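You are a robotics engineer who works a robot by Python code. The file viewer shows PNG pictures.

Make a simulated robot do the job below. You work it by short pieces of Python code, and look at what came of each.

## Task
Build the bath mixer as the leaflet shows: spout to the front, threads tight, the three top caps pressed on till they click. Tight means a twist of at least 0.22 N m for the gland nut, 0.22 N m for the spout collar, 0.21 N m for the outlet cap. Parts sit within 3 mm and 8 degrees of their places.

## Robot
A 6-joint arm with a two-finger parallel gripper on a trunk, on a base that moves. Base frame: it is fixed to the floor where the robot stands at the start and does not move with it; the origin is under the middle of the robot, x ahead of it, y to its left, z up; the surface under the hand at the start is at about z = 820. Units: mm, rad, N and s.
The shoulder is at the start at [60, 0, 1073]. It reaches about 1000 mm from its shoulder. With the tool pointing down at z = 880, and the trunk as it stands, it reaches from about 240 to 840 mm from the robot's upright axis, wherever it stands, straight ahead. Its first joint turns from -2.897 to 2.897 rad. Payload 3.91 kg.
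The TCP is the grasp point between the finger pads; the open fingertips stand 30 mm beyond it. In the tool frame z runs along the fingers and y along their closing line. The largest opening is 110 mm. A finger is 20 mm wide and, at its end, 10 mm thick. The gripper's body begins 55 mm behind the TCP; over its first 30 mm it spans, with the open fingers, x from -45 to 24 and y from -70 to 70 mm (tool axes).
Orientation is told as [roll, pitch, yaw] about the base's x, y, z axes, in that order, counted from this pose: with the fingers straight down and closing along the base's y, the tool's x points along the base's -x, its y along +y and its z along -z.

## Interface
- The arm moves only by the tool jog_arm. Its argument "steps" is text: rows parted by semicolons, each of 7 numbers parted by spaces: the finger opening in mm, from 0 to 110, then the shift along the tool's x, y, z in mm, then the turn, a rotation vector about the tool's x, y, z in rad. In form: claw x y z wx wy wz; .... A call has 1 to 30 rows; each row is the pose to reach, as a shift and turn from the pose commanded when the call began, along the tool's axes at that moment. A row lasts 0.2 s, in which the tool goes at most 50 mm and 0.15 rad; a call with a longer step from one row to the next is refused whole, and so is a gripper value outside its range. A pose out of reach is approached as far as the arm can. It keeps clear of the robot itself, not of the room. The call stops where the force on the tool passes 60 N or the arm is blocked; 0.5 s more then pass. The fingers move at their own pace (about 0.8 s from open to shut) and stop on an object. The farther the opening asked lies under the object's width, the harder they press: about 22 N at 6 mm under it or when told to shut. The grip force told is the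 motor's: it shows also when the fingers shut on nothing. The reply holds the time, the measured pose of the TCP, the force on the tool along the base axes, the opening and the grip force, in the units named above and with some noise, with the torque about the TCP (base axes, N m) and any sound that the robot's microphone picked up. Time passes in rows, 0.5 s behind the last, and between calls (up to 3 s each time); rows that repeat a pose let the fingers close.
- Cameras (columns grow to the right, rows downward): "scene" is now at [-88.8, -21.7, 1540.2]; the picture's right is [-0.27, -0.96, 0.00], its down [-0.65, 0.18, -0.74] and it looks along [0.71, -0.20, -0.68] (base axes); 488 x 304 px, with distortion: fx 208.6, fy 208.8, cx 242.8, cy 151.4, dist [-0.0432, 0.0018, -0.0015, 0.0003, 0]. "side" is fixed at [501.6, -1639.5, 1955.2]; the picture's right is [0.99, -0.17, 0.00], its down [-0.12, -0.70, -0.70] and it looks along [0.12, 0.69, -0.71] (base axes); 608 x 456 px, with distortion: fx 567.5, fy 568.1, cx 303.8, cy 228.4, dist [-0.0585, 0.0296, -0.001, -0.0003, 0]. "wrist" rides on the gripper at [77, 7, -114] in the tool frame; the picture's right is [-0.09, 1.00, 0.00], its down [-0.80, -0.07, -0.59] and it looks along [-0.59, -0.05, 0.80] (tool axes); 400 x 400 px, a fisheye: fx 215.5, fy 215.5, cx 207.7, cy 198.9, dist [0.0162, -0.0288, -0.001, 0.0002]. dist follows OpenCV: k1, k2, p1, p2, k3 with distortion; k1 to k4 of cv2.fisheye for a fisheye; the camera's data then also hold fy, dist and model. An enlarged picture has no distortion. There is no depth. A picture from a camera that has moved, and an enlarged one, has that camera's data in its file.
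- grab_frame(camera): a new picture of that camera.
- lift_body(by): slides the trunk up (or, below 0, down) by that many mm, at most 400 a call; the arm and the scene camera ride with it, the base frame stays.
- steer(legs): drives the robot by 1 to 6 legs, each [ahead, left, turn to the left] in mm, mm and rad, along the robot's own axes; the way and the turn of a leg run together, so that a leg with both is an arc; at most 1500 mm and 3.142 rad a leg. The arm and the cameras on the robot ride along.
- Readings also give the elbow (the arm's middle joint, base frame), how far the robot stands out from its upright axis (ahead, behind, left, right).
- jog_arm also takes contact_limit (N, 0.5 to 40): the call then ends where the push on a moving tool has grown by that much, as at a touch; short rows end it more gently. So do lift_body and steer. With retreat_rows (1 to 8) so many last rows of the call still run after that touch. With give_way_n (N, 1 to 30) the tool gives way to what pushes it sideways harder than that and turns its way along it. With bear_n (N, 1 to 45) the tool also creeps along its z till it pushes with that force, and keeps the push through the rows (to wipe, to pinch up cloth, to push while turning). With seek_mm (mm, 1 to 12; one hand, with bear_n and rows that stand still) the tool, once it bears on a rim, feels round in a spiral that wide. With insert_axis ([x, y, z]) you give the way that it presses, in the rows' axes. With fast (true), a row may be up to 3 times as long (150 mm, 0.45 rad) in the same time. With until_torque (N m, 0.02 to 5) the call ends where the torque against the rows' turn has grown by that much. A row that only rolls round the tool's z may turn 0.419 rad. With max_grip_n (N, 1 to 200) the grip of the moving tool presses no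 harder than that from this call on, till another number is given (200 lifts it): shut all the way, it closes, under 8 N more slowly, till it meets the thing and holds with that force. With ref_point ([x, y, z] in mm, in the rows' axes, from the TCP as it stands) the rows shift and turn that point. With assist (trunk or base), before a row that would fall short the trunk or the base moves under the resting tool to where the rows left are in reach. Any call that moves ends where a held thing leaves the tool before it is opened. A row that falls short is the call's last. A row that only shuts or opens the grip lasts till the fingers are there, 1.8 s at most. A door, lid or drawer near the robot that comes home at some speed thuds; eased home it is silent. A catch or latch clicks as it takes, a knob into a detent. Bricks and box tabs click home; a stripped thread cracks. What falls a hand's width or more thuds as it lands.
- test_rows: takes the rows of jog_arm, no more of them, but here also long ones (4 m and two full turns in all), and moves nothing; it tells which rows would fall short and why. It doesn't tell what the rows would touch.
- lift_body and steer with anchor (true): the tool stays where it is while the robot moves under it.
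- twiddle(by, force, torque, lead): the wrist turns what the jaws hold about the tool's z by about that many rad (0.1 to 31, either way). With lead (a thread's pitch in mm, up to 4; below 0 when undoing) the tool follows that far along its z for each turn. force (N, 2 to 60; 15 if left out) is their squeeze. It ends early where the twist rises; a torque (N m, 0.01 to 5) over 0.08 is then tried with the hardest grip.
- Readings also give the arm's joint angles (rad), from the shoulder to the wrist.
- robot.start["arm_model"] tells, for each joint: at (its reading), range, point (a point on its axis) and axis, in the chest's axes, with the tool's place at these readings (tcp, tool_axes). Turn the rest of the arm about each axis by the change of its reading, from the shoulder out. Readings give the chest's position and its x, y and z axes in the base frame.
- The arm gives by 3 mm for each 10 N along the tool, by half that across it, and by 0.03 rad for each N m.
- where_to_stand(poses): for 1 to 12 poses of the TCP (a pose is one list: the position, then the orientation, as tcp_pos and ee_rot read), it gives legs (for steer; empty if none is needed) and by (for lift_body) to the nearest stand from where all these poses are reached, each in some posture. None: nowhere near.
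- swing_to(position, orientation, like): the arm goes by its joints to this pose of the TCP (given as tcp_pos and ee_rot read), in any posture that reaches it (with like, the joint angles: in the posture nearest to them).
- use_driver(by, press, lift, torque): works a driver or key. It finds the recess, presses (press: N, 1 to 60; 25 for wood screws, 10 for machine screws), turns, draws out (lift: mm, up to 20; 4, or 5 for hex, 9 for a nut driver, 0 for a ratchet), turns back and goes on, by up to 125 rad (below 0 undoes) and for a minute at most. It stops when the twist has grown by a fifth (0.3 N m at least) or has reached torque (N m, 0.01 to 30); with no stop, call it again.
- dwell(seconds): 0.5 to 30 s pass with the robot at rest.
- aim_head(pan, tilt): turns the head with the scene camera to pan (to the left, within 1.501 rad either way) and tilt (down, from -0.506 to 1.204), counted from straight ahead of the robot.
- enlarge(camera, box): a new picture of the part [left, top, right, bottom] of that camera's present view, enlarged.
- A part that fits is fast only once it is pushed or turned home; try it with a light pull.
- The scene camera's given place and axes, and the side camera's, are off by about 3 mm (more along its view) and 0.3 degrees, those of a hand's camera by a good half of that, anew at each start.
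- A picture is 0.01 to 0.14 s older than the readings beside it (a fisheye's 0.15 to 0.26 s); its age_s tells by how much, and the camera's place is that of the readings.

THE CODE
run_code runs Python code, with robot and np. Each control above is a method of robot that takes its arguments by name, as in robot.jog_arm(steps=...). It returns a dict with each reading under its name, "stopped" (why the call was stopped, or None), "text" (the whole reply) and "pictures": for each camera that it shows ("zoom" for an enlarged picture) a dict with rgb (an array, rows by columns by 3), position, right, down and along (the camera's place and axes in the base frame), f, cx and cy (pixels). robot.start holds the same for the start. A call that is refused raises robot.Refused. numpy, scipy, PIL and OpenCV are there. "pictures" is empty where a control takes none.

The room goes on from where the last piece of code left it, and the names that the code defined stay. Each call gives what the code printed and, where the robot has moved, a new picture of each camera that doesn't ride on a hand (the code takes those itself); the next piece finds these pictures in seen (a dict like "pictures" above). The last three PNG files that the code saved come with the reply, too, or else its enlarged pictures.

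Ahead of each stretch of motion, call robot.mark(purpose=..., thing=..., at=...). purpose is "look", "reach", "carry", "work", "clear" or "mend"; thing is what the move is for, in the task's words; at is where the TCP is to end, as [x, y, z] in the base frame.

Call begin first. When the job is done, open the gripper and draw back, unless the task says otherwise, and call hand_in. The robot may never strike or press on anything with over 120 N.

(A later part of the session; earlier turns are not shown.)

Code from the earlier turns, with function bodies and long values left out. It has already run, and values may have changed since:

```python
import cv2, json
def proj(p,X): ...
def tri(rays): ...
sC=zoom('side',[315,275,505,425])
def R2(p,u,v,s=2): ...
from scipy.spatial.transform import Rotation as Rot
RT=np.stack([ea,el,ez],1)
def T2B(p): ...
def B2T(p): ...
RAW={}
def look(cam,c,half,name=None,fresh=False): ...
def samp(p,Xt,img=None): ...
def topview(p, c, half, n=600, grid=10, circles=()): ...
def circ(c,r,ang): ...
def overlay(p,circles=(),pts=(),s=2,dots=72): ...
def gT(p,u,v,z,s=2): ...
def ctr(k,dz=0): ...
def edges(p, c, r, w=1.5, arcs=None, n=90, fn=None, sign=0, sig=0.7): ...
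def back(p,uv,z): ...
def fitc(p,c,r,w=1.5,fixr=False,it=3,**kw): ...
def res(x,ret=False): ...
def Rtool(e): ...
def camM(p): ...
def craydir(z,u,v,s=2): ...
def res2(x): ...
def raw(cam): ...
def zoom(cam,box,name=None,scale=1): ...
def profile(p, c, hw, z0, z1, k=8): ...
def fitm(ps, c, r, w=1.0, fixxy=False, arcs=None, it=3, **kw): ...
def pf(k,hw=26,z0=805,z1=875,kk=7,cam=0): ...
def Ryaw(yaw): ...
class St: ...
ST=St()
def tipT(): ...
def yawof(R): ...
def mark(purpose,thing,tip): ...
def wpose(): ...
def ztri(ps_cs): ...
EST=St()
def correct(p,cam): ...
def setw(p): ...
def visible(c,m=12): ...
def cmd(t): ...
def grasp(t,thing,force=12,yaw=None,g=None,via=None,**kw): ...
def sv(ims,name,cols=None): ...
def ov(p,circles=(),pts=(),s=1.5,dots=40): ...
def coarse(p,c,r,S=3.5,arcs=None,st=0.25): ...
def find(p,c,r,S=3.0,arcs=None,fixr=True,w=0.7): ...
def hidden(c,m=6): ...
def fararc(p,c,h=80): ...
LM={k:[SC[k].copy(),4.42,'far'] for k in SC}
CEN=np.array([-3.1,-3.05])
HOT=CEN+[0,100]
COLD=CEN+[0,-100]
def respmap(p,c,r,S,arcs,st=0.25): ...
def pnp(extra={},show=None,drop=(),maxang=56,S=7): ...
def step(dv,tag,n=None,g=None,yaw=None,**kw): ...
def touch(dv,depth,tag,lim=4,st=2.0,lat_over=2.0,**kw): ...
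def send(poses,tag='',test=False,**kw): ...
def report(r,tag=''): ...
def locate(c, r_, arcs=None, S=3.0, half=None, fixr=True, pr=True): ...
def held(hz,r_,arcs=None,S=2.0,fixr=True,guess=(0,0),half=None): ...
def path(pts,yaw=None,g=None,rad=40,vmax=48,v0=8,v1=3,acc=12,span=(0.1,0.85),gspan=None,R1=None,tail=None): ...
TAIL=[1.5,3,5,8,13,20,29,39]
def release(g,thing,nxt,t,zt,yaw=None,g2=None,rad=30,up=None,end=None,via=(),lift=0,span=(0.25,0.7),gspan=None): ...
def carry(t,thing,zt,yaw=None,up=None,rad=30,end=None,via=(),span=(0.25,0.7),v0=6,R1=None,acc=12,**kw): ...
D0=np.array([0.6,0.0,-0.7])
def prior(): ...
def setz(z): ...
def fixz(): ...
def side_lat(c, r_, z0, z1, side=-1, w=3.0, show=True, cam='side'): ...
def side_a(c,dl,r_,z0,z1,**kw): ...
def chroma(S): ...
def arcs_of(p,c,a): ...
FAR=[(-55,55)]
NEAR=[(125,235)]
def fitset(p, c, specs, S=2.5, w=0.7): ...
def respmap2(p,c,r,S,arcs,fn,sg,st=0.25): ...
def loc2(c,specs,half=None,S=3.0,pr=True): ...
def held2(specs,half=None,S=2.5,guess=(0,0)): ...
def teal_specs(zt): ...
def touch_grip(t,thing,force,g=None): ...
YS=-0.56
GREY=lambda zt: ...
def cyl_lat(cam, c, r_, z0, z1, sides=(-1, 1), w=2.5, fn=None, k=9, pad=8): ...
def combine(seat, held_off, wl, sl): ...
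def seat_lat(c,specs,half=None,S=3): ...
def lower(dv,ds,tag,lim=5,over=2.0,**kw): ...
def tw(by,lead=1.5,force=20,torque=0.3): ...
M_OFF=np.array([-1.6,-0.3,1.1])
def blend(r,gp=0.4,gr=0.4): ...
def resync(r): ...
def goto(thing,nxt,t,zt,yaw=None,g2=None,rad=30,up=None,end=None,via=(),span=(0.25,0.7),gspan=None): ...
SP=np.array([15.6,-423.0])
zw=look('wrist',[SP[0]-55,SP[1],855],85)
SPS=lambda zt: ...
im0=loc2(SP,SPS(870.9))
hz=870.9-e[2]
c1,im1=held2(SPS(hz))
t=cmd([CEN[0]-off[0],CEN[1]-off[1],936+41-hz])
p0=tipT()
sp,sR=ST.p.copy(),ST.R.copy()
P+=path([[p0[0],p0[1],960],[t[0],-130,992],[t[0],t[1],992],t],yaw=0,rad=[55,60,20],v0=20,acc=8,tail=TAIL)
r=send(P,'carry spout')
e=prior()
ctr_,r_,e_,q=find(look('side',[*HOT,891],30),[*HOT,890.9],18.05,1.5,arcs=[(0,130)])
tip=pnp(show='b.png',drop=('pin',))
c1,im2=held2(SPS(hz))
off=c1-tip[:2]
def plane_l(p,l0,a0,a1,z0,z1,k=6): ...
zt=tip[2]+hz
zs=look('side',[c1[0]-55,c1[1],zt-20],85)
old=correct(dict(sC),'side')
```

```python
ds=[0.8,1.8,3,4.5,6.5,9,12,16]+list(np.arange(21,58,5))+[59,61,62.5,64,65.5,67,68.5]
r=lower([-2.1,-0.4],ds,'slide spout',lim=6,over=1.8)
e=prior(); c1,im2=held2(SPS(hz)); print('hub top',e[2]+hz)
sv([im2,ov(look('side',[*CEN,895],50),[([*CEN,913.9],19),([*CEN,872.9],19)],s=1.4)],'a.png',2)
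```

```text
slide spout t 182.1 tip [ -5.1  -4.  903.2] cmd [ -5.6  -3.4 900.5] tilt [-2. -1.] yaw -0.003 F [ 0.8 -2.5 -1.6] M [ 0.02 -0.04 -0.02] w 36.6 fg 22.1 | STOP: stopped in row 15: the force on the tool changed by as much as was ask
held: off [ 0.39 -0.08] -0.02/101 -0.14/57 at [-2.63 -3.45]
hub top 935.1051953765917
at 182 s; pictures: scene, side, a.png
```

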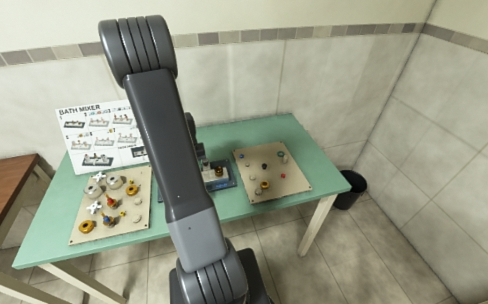

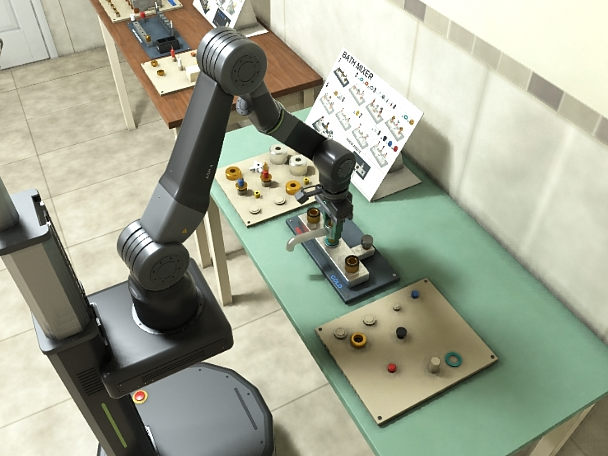

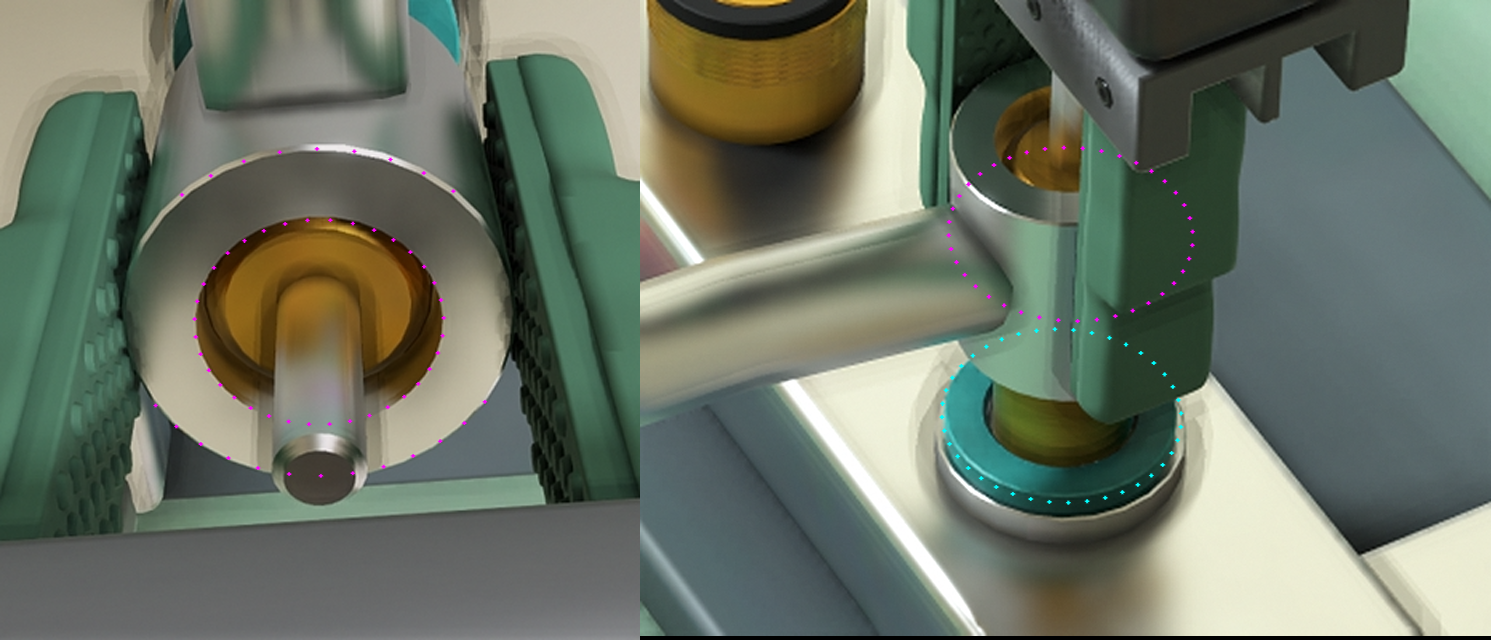

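```python
fixz()
r=lower([0.1,-0.5],[2,5,9,13,17,19.5,21,22.5,24,25.5,27],'slide spout',lim=9,over=1.8)
e=prior(); c1,im2=held2(SPS(hz)); print('hub top',e[2]+hz)
sv([im2,ov(look('side',[*CEN,895],50),[([*CEN,913.9],19),([*CEN,872.9],19)],s=1.4)],'a.png',2)
```

```text
slide spout t 184.9 tip [ -4.7  -4.1 882.2] cmd [ -5.5  -3.9 877.5] tilt [-2.  1.] yaw -0.003 F [ 3.5 -3.3 -1.9] M [-0.03  0.    0.05] w 36.6 fg 21.8 | STOP: stopped in row 11: the force on the tool changed by as much as was ask
held: off [ 0.43 -0.07] 0.09/79 -0.37/41 at [-2.32 -3.59]
hub top 914.2636656970559
at 185 s; pictures: scene, side, a.png
```

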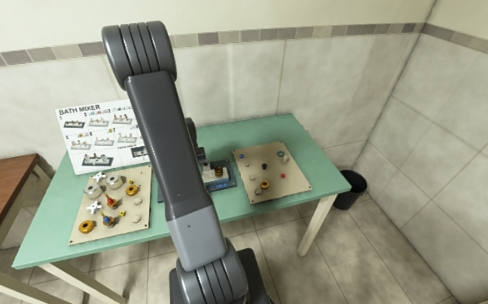

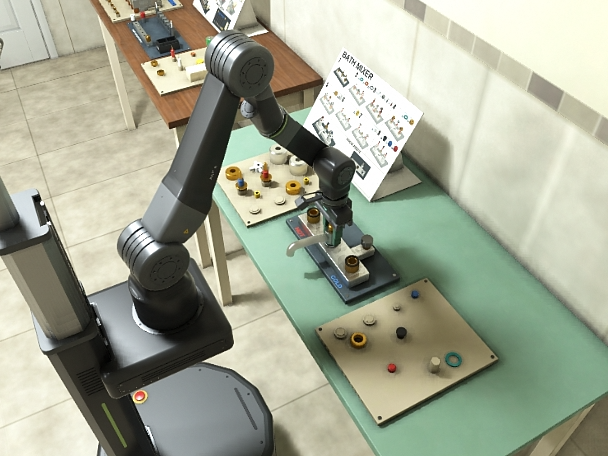

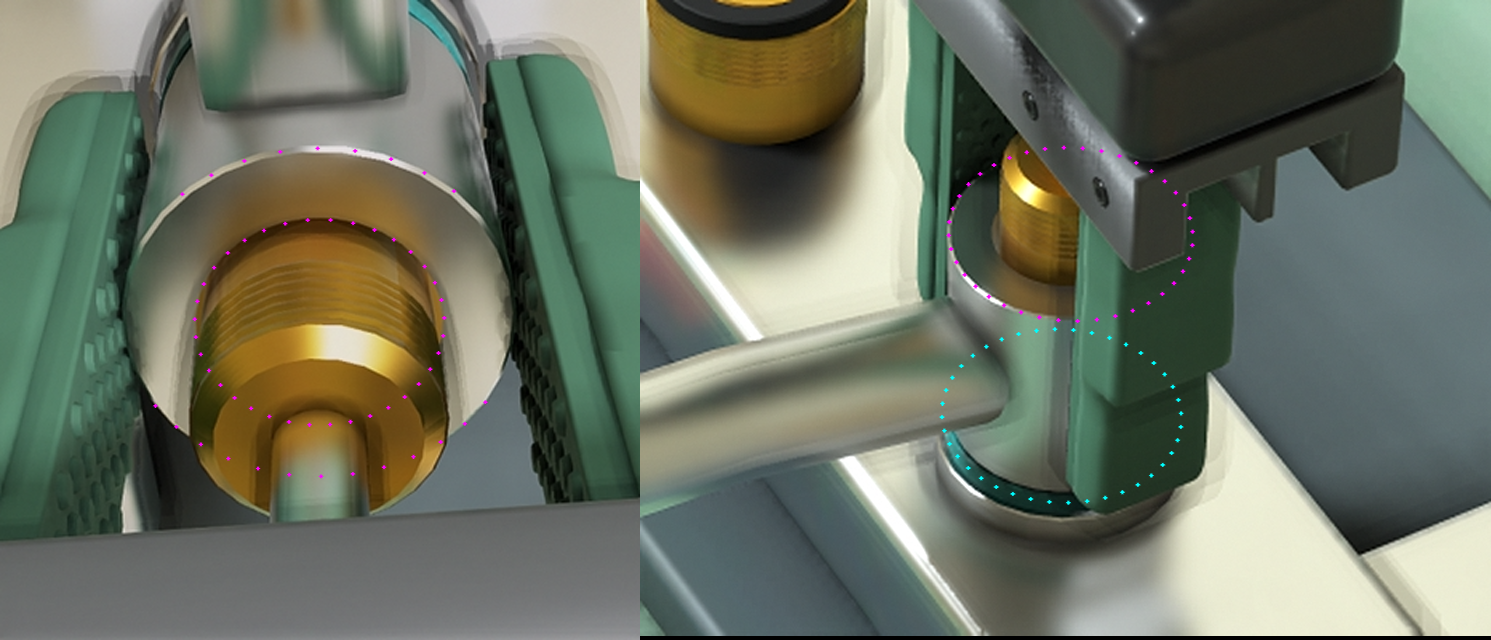

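```python
fixz()
RC=np.array([-38.1,327.0]);BC=np.array([-118.1,327.0])
r=release(48,'spout','red cartridge',[*RC,880],975,g2=30,yaw=YS,end=[*RC,863],rad=[14,50],span=(0.3,0.75)); blend(r)
CART=lambda zf,col:[(zf-0.5,17.4,[(-90,-40),(40,90)],'gold',-1),(zf-2.6,17.4,NEAR,'gold',-1),(zf+51.5,3.0,None,None,0)]
prior(); zw=look('wrist',[*RC,875],40)
sv([ov(zw,[([*RC,859.2],17.4),([*RC,881],7),([*RC,911],3)],s=1.6),ov(look('side',[*CEN,895],50),[([*CEN,913.9],19),([*CEN,872.9],19)],s=1.4),profile(look('side',[*BC,868],48),BC,22,812,920,7)],'a.png',2)
```

```text
open t 186.5 tip [ -5.3  -3.7 881.7] cmd [ -5.5  -3.9 881.2] tilt [-2.  1.] yaw -0.003 F [-0.1  0.3  0.1] M [-0.01 -0.01  0.  ] w 47.8 fg 0.1 
   > mean force: [0.79, -1.31, -1.09]
to red cartridge t 191.2 tip [-38.  327.1 880. ] cmd [-38.7 327.  880.7] tilt [-5.  1.] yaw -0.563 F [ 0.1  0.2 -0.1] M [ 0.   -0.02 -0.03] w 30.8 fg 0.0
at 191 s; pictures: scene, side, a.png
```

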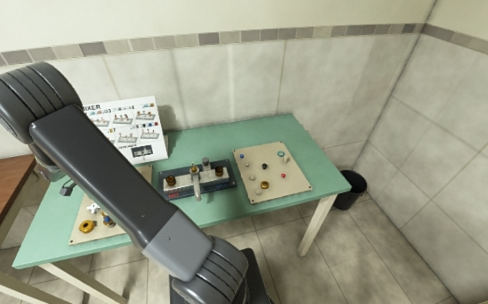

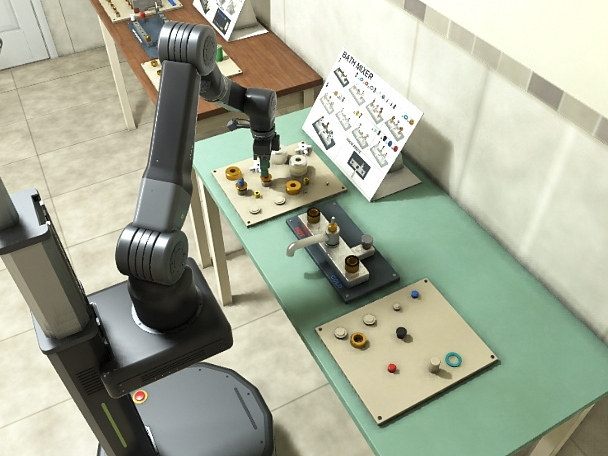

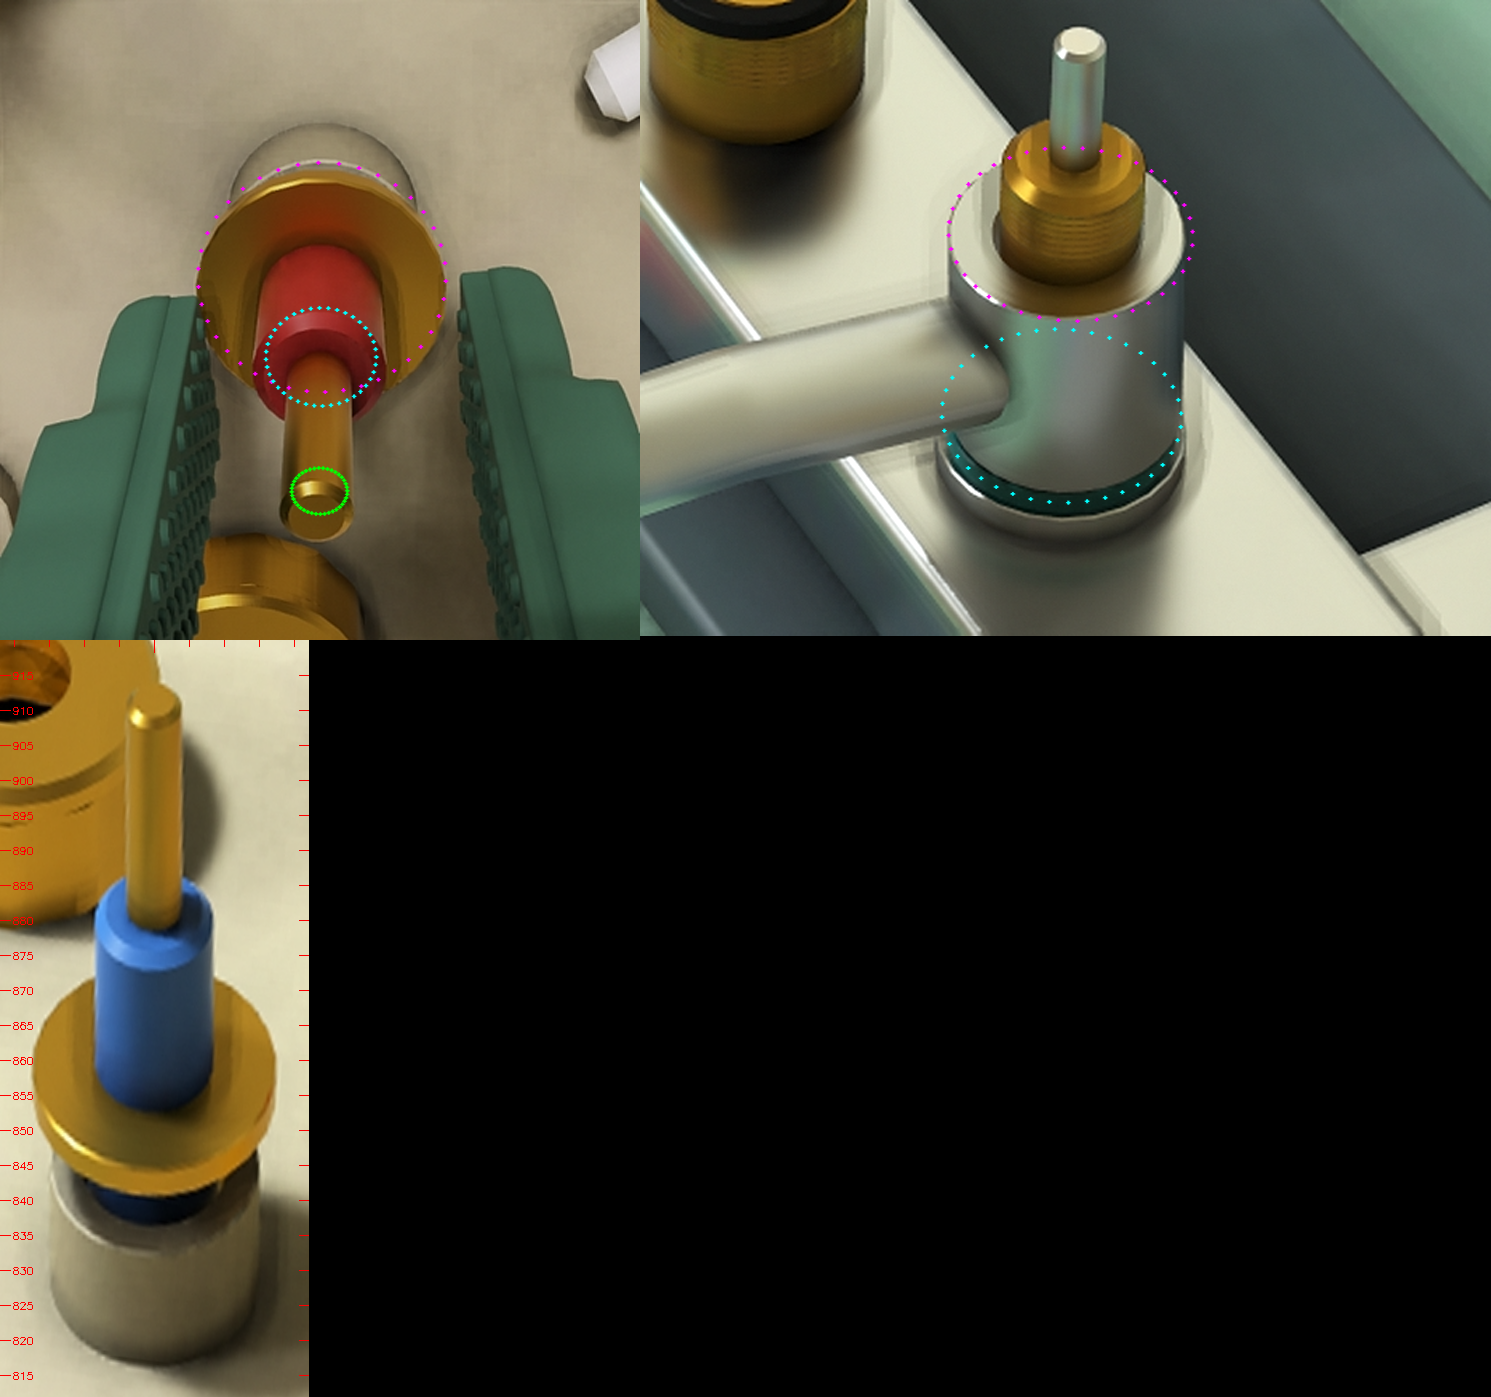

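```python
CART=lambda zf:[(zf-0.5,17.4,[(70,110),(250,290)],'gold',-1),(zf-2.8,17.3,NEAR,'gold',-1),(zf+51.5,3.0,None,None,0)]
im0=loc2(RC,CART(859.5),half=36,S=4.5)
tip=RAW['wrist']['tip'].copy()
def cart_pick(C,name,seat):
    global hz,off
    r=grasp([*C,862.5],name,force=20,g=26)
    assert r['grip_width']>13
    e=prior(); hz=859.5-e[2]; print('hz',hz)
    c1,im1=held2(CART(hz),half=36); off=c1-e[:2]; return im1
if np.linalg.norm(tip[:2]-RC)<4.5:
    im1=cart_pick(RC,'red cartridge',HOT)
sv([im0,im1,ov(look('side',[*RC,868],36,fresh=True),s=1)],'a.png')
```

```text
loc: off [ 2.6  -2.41] 0.18/26 -0.07/33 0.11/112 true tip [-38.88 330.3  878.42]
grasp red cartridge t 192.9 tip [-38.1 323.8 863.1] cmd [-37.  323.9 864.1] tilt [-4.  3.] yaw -0.563 F [0.6 0.3 0.3] M [ 0.01 -0.01  0.02] w 15.8 fg 22.3 
hz -2.153259627893135
held: off [-1.86  0.64] -0.13/21 -0.24/31 0.06/103 at [-37.94 325.03]
at 193 s; pictures: scene, side, a.png
```

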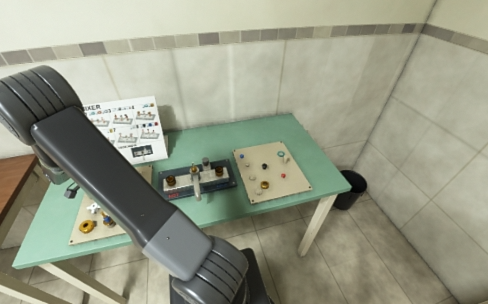

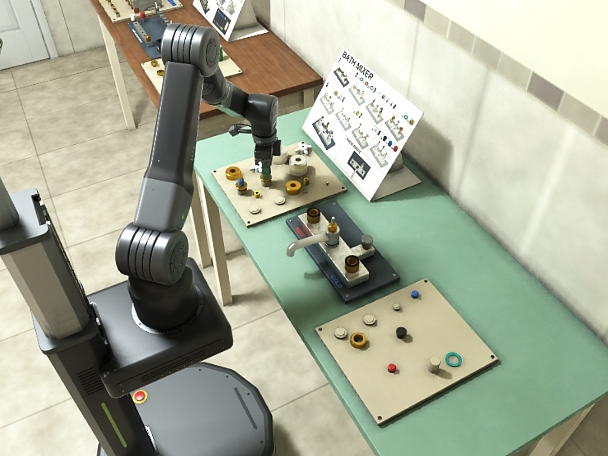

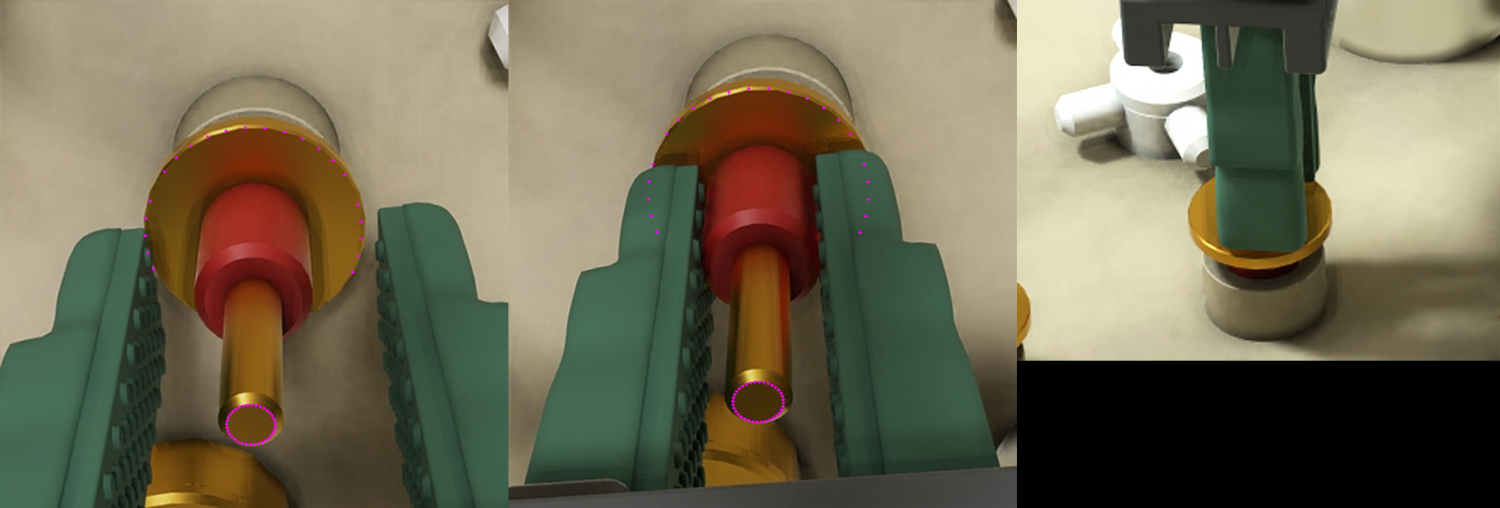

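```python
def carry2(t,thing,zt,pull,yaw=None,rad=(35,20),end=None,via=(),up=None,span=(0.15,0.7)):
    # first straight up by 'pull' (off a peg, out of a socket), then on in one flow
    EST.d=D0.copy(); t=cmd(t); p0=tipT(); mark('carry',thing,t if end is None else end)
    ds=[d for d in (2.5,7,14,24,37) if d<pull]; ds.append((2.5,7,14,24,37,52)[len(ds)])
    P=[(p0+[0,0,d],ST.R,ST.g) for d in ds]
    sp=ST.p.copy(); ST.p=T2B(P[-1][0])-ST.R@[0,0,30]
    P+=path([[p0[0],p0[1],zt if up is None else up],*via,[t[0],t[1],zt],t],yaw=yaw,rad=list(rad),v0=ds[-1]-(ds[-2] if len(ds)>1 else 0)+6,acc=11,tail=TAIL,span=span); ST.p=sp
    r=send(P,'carry '+thing); blend(r); return r
def cart_check(seat):
    e=prior(); c1,im1=held2(CART(hz),half=36); off=c1-e[:2]
    wl=seat_lat(seat,[(863.2,18.0,[(115,245)],'lum',-1)]); zb=e[2]+hz-29.5
    sl=cyl_lat('side',seat,9.7,zb+3,zb+9,fn=None); x=combine(seat,off,wl,sl)
    sv([im1,wl[2],sl[2],ov(look('side',[*seat,905],36),s=1)],'a.png',2); return x
r=carry2([HOT[0]-off[0],HOT[1]-off[1],894.5+29.5-hz],'red cartridge',950,20,end=[*HOT,897])
x=cart_check(HOT)
```

```text
carry red cartridge t 196.6 tip [ -2.9  95.2 927.3] cmd [ -1.8  96.3 926.9] tilt [-4.  3.] yaw -0.563 F [-0.2  0.2 -0.4] M [0.   0.01 0.01] w 15.8 fg 21.8 
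held: off [-1.73  0.71] 0.02/24 -0.16/36 0.10/113 at [-2.88 96.49]
  seat seen at [ 0.15 -0.55] 0.02/44 lateral 0.35
  side outline offsets [-0.85 -1.2 ] along [ 0.87 -0.49]
part - seat [-0.77  0.72]  (by the readings [ 0.22 -0.46] )
at 197 s; pictures: scene, side, a.png
```

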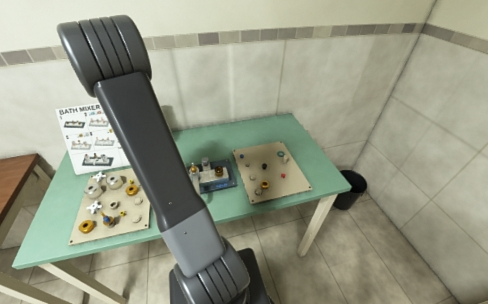

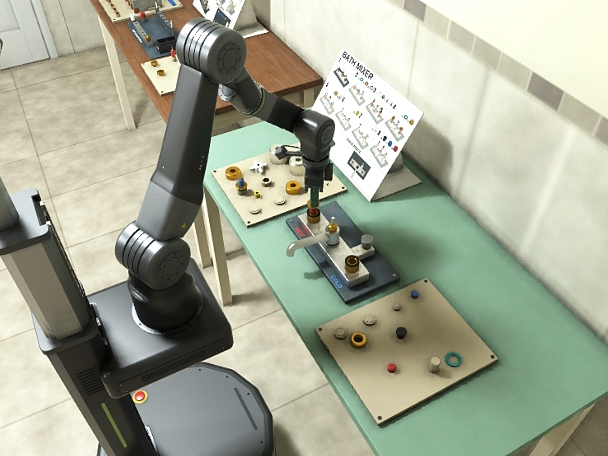

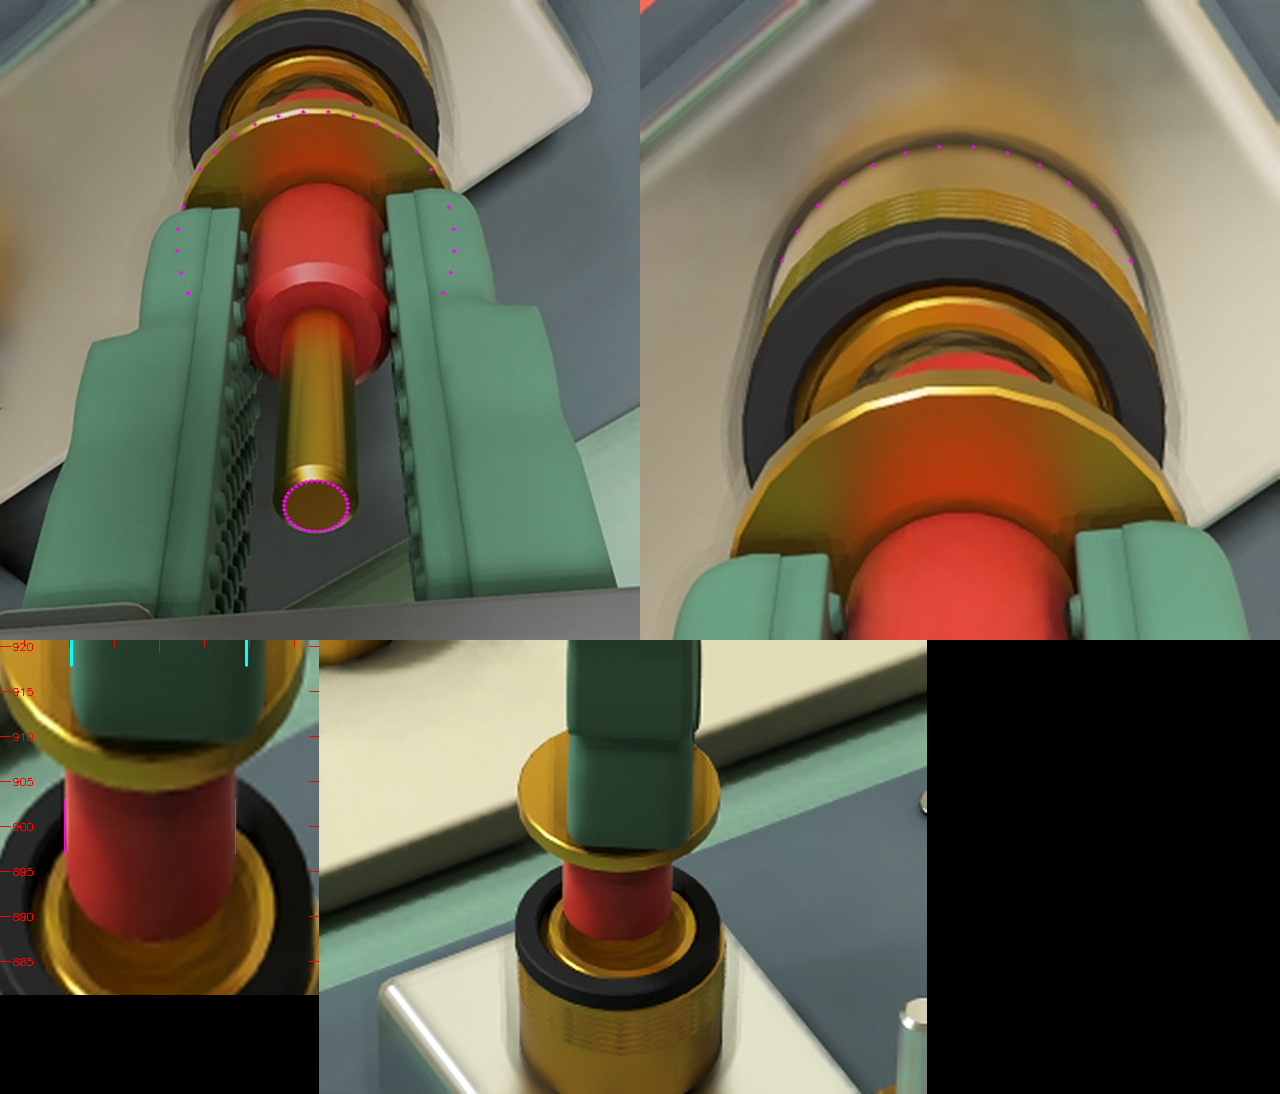

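```python
ds=[0.8,1.8,3,4.5,6.5,9,12,16,20,24,26.5,28,29.5,31,32.5,34,35.5]
r=lower(-x*0.9,ds,'insert',lim=8,over=1.8)
e=prior(); print('flange top',e[2]+hz)
sv([ov(look('wrist',[*HOT,895],36),s=1.5),profile(look('side',[*HOT,895],36),HOT,24,850,925,8)],'a.png')
```

```text
insert t 200.1 tip [ -1.7  94.2 900. ] cmd [ -0.9  95.3 896.3] tilt [-4.  3.] yaw -0.563 F [ 0.5 -0.4 -0.6] M [-0.04 -0.03 -0.02] w 15.8 fg 22.4 | STOP: stopped in row 15: the force on the tool changed by as much as was ask
flange top 896.091302484782
at 200 s; pictures: scene, side, a.png
```

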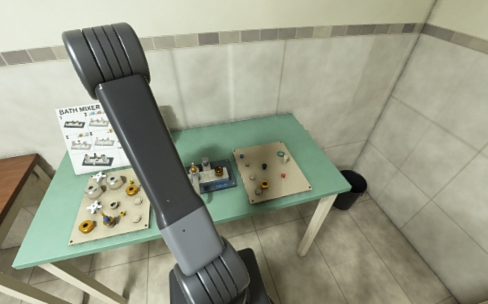

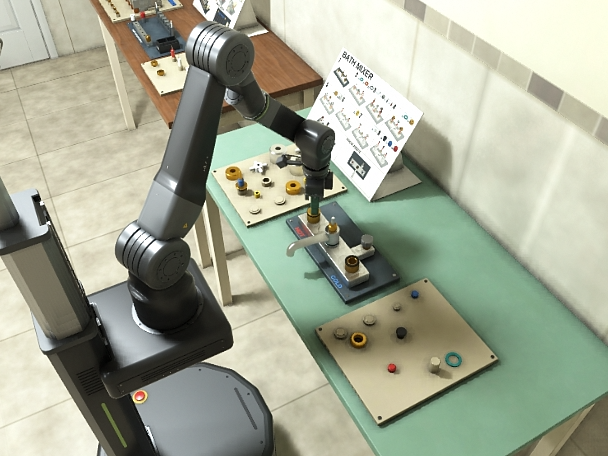

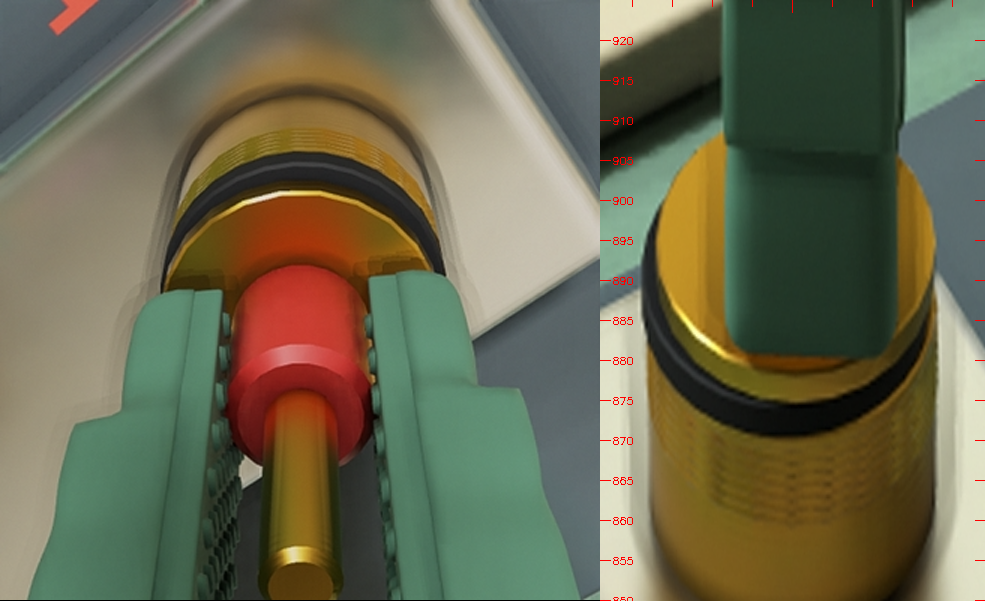

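```python
fixz()
for k in ('lhot','ohot'): LM.pop(k,None)
r=release(27,'red cartridge','blue cartridge',[*BC,880],965,g2=30,yaw=YS,end=[*BC,863],rad=[14,45]); blend(r)
im0=loc2(BC,CART(859.5),half=36,S=4.5)
tip=RAW['wrist']['tip'].copy()
print(cyl_lat('side',BC,17.4,856,859)[0])
sv([im0,ov(look('side',[*BC,868],36,fresh=True),s=1),profile(look('side',[*HOT,910],48),HOT,24,850,955,6)],'a.png')
```

```text
open t 200.9 tip [ -1.7  94.9 900.2] cmd [ -0.9  95.3 899. ] tilt [2. 3.] yaw -0.562 F [-0.4  0.1 -0.4] M [-0.02 -0.03  0.  ] w 26.6 fg 0.0 
   > mean force: [-0.02, 0.04, -0.38]
to blue cartridge t 204.6 tip [-118.5  326.5  882.4] cmd [-118.7  327.   880.7] tilt [ 3. -4.] yaw -0.564 F [0.4 0.9 0. ] M [ 0.01 -0.01  0.03] w 29.8 fg 0.0 
loc: off [ 2.85 -0.73] 0.14/26 0.18/37 0.04/99 true tip [-119.68  327.92  880.67]
  side outline offsets [-0.05 -0.1 ] along [ 0.94 -0.34]
-0.07500000000000862
at 205 s; pictures: scene, side, a.png
```

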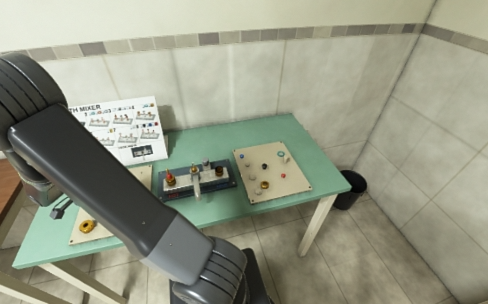

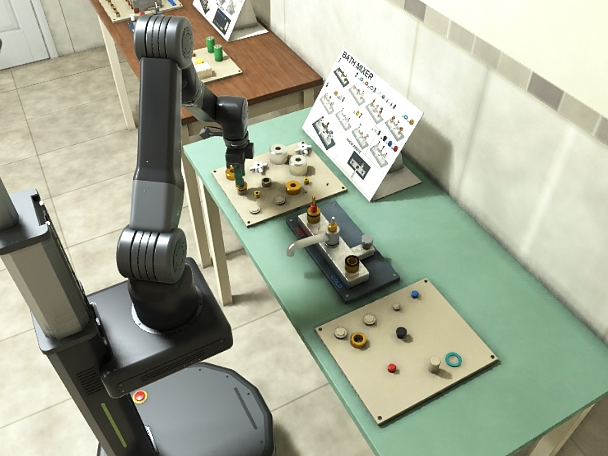

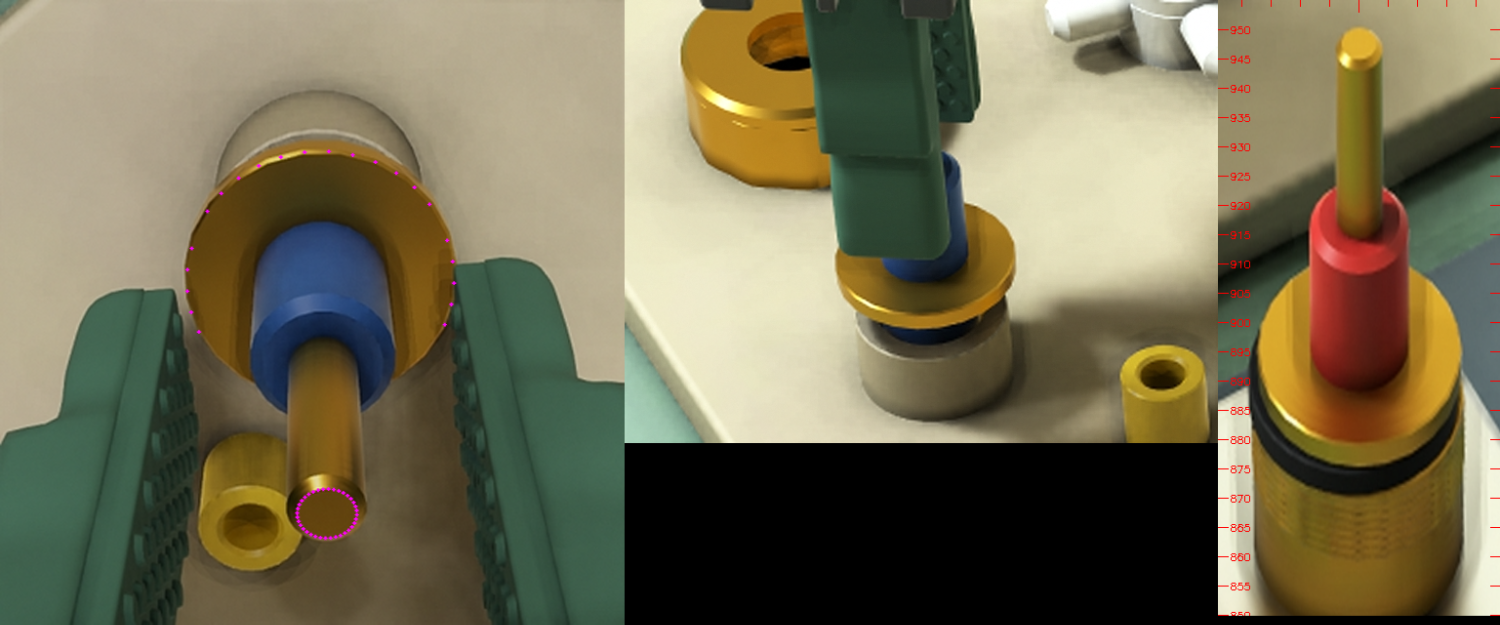

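```python
def shrink(k=0.65): EST.d[:2]=D0[:2]+k*(EST.d[:2]-D0[:2])
shrink(0.6)
im1=cart_pick(BC,'blue cartridge',COLD)
r=carry2([COLD[0]-off[0],COLD[1]-off[1],894.5+29.5-hz],'blue cartridge',965,20,end=[*COLD,897],via=[[-70,20,968]],rad=(50,90,24))
x=cart_check(COLD)
```

```text
grasp blue cartridge t 206.4 tip [-120.3  327.7  865.8] cmd [-117.3  326.4  862.8] tilt [-1. -2.] yaw -0.561 F [-0.  -0.1  0.3] M [0.   0.01 0.05] w 15.7 fg 22.0 
hz -4.465405324617677
held: off [ 2.14 -1.28] -0.22/16 0.05/31 0.07/102 at [-115.67  326.98]
carry blue cartridge t 211.7 tip [  -8.3 -100.4  930.8] cmd [  -5.8 -101.8  929.2] tilt [0. 0.] yaw -0.561 F [-0.8 -0.8  0.1] M [ 0.01 -0.01 -0.02] w 15.7 fg 22.0 
held: off [ 2.31 -1.24] -0.16/24 0.02/35 0.07/109 at [  -3.84 -101.15]
  seat seen at [0.19 1.33] 0.00/43 lateral -1.18
  side outline offsets [-2.5 -2.5] along [ 0.81 -0.58]
part - seat [-2.06  1.41]  (by the readings [-0.74  1.9 ] )
at 212 s; pictures: scene, side, a.png
```

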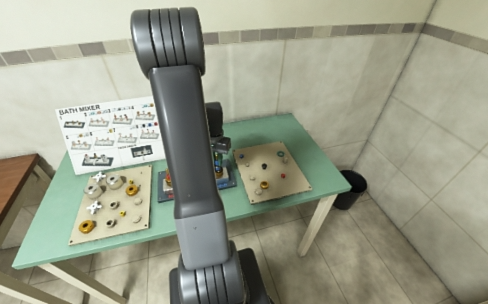

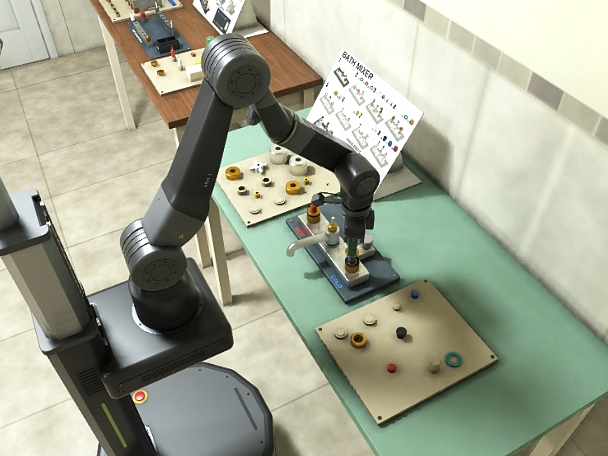

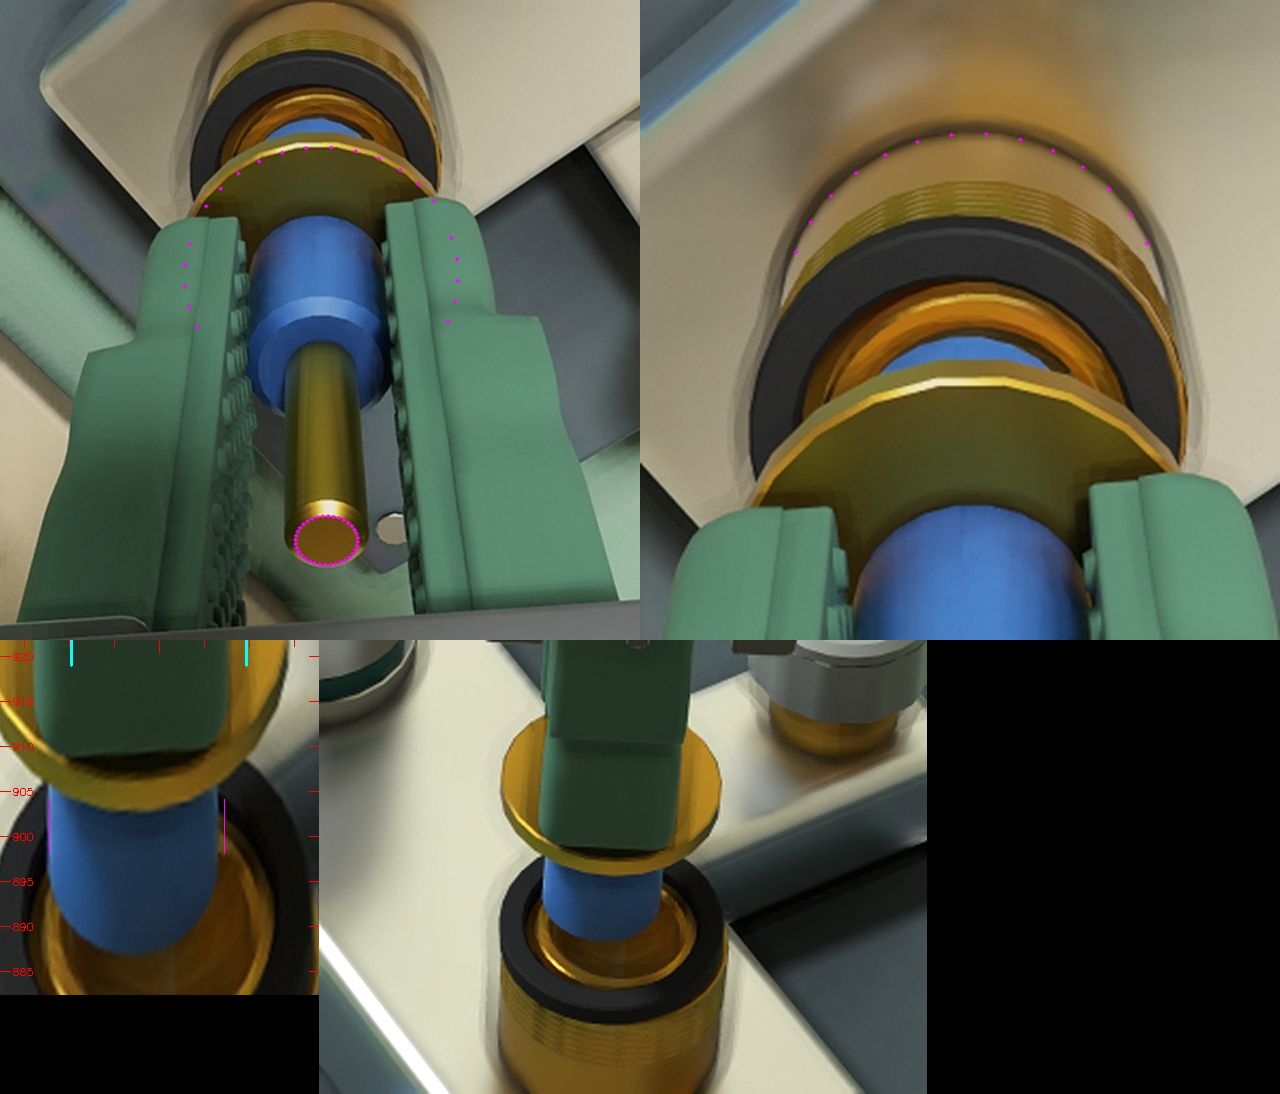

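```python
e=prior(); zf=e[2]+hz
s1=cyl_lat('side',COLD,9.5,zf-27,zf-22,w=4.5,fn='blue'); s2=cyl_lat('side',COLD,17.4,zf-3,zf-1,w=4.5,fn='gold')
wl=seat_lat(COLD,[(863.2,18.0,[(115,245)],'lum',-1)])
c1,im1=held2(CART(hz),half=36,S=3.5); off=c1-e[:2]
x=combine(COLD,off,wl,s1)
sv([s1[2],s2[2],profile(look('side',[*COLD,925],48),COLD,24,870,975,6)],'a.png')
```

```text
side outline offsets [-3.3  -2.95] along [ 0.81 -0.58]
  side outline offsets [-2.85 -3.2 ] along [ 0.81 -0.58]
  seat seen at [0.19 1.32] 0.00/43 lateral -1.17
held: off [ 2.29 -1.26] -0.12/18 0.02/35 0.05/109 at [  -3.87 -101.18]
part - seat [-2.58  1.77]  (by the readings [-0.77  1.87] )
at 212 s; pictures: a.png
```

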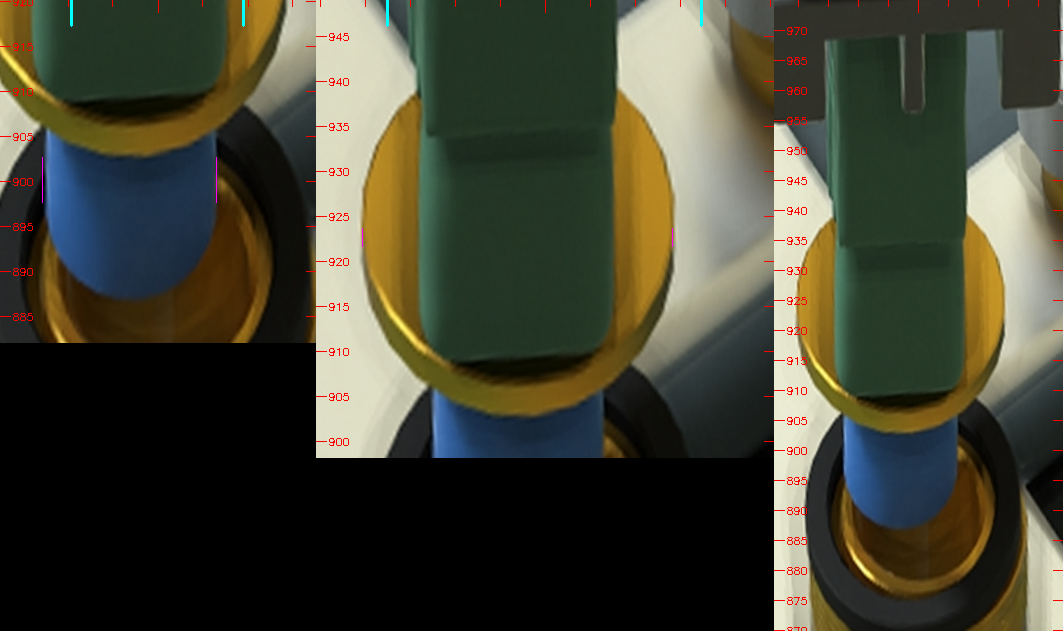

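```python
ds=[0.6,1.3,2.2,3.3,4.6,6.5,9,12,16,20,24,26.5,28,29.5,31,32.5,34,35.5,37]
r=lower(-x*0.92,ds,'insert',lim=8,over=1.5)
e=prior(); print('flange top',e[2]+hz)
sv([ov(look('wrist',[*COLD,895],36),s=1.5),profile(look('side',[*COLD,895],36),COLD,24,850,925,8)],'a.png')
```

```text
insert t 215.7 tip [  -5.7 -102.9  901.4] cmd [  -3.8 -102.7  896.1] tilt [0. 0.] yaw -0.561 F [-0.8 -0.2 -0.2] M [-0.03 -0.04  0.  ] w 15.7 fg 21.9 | STOP: stopped in row 18: the force on the tool changed by as much as was ask
flange top 895.0707602391116
at 216 s; pictures: scene, side, a.png
```

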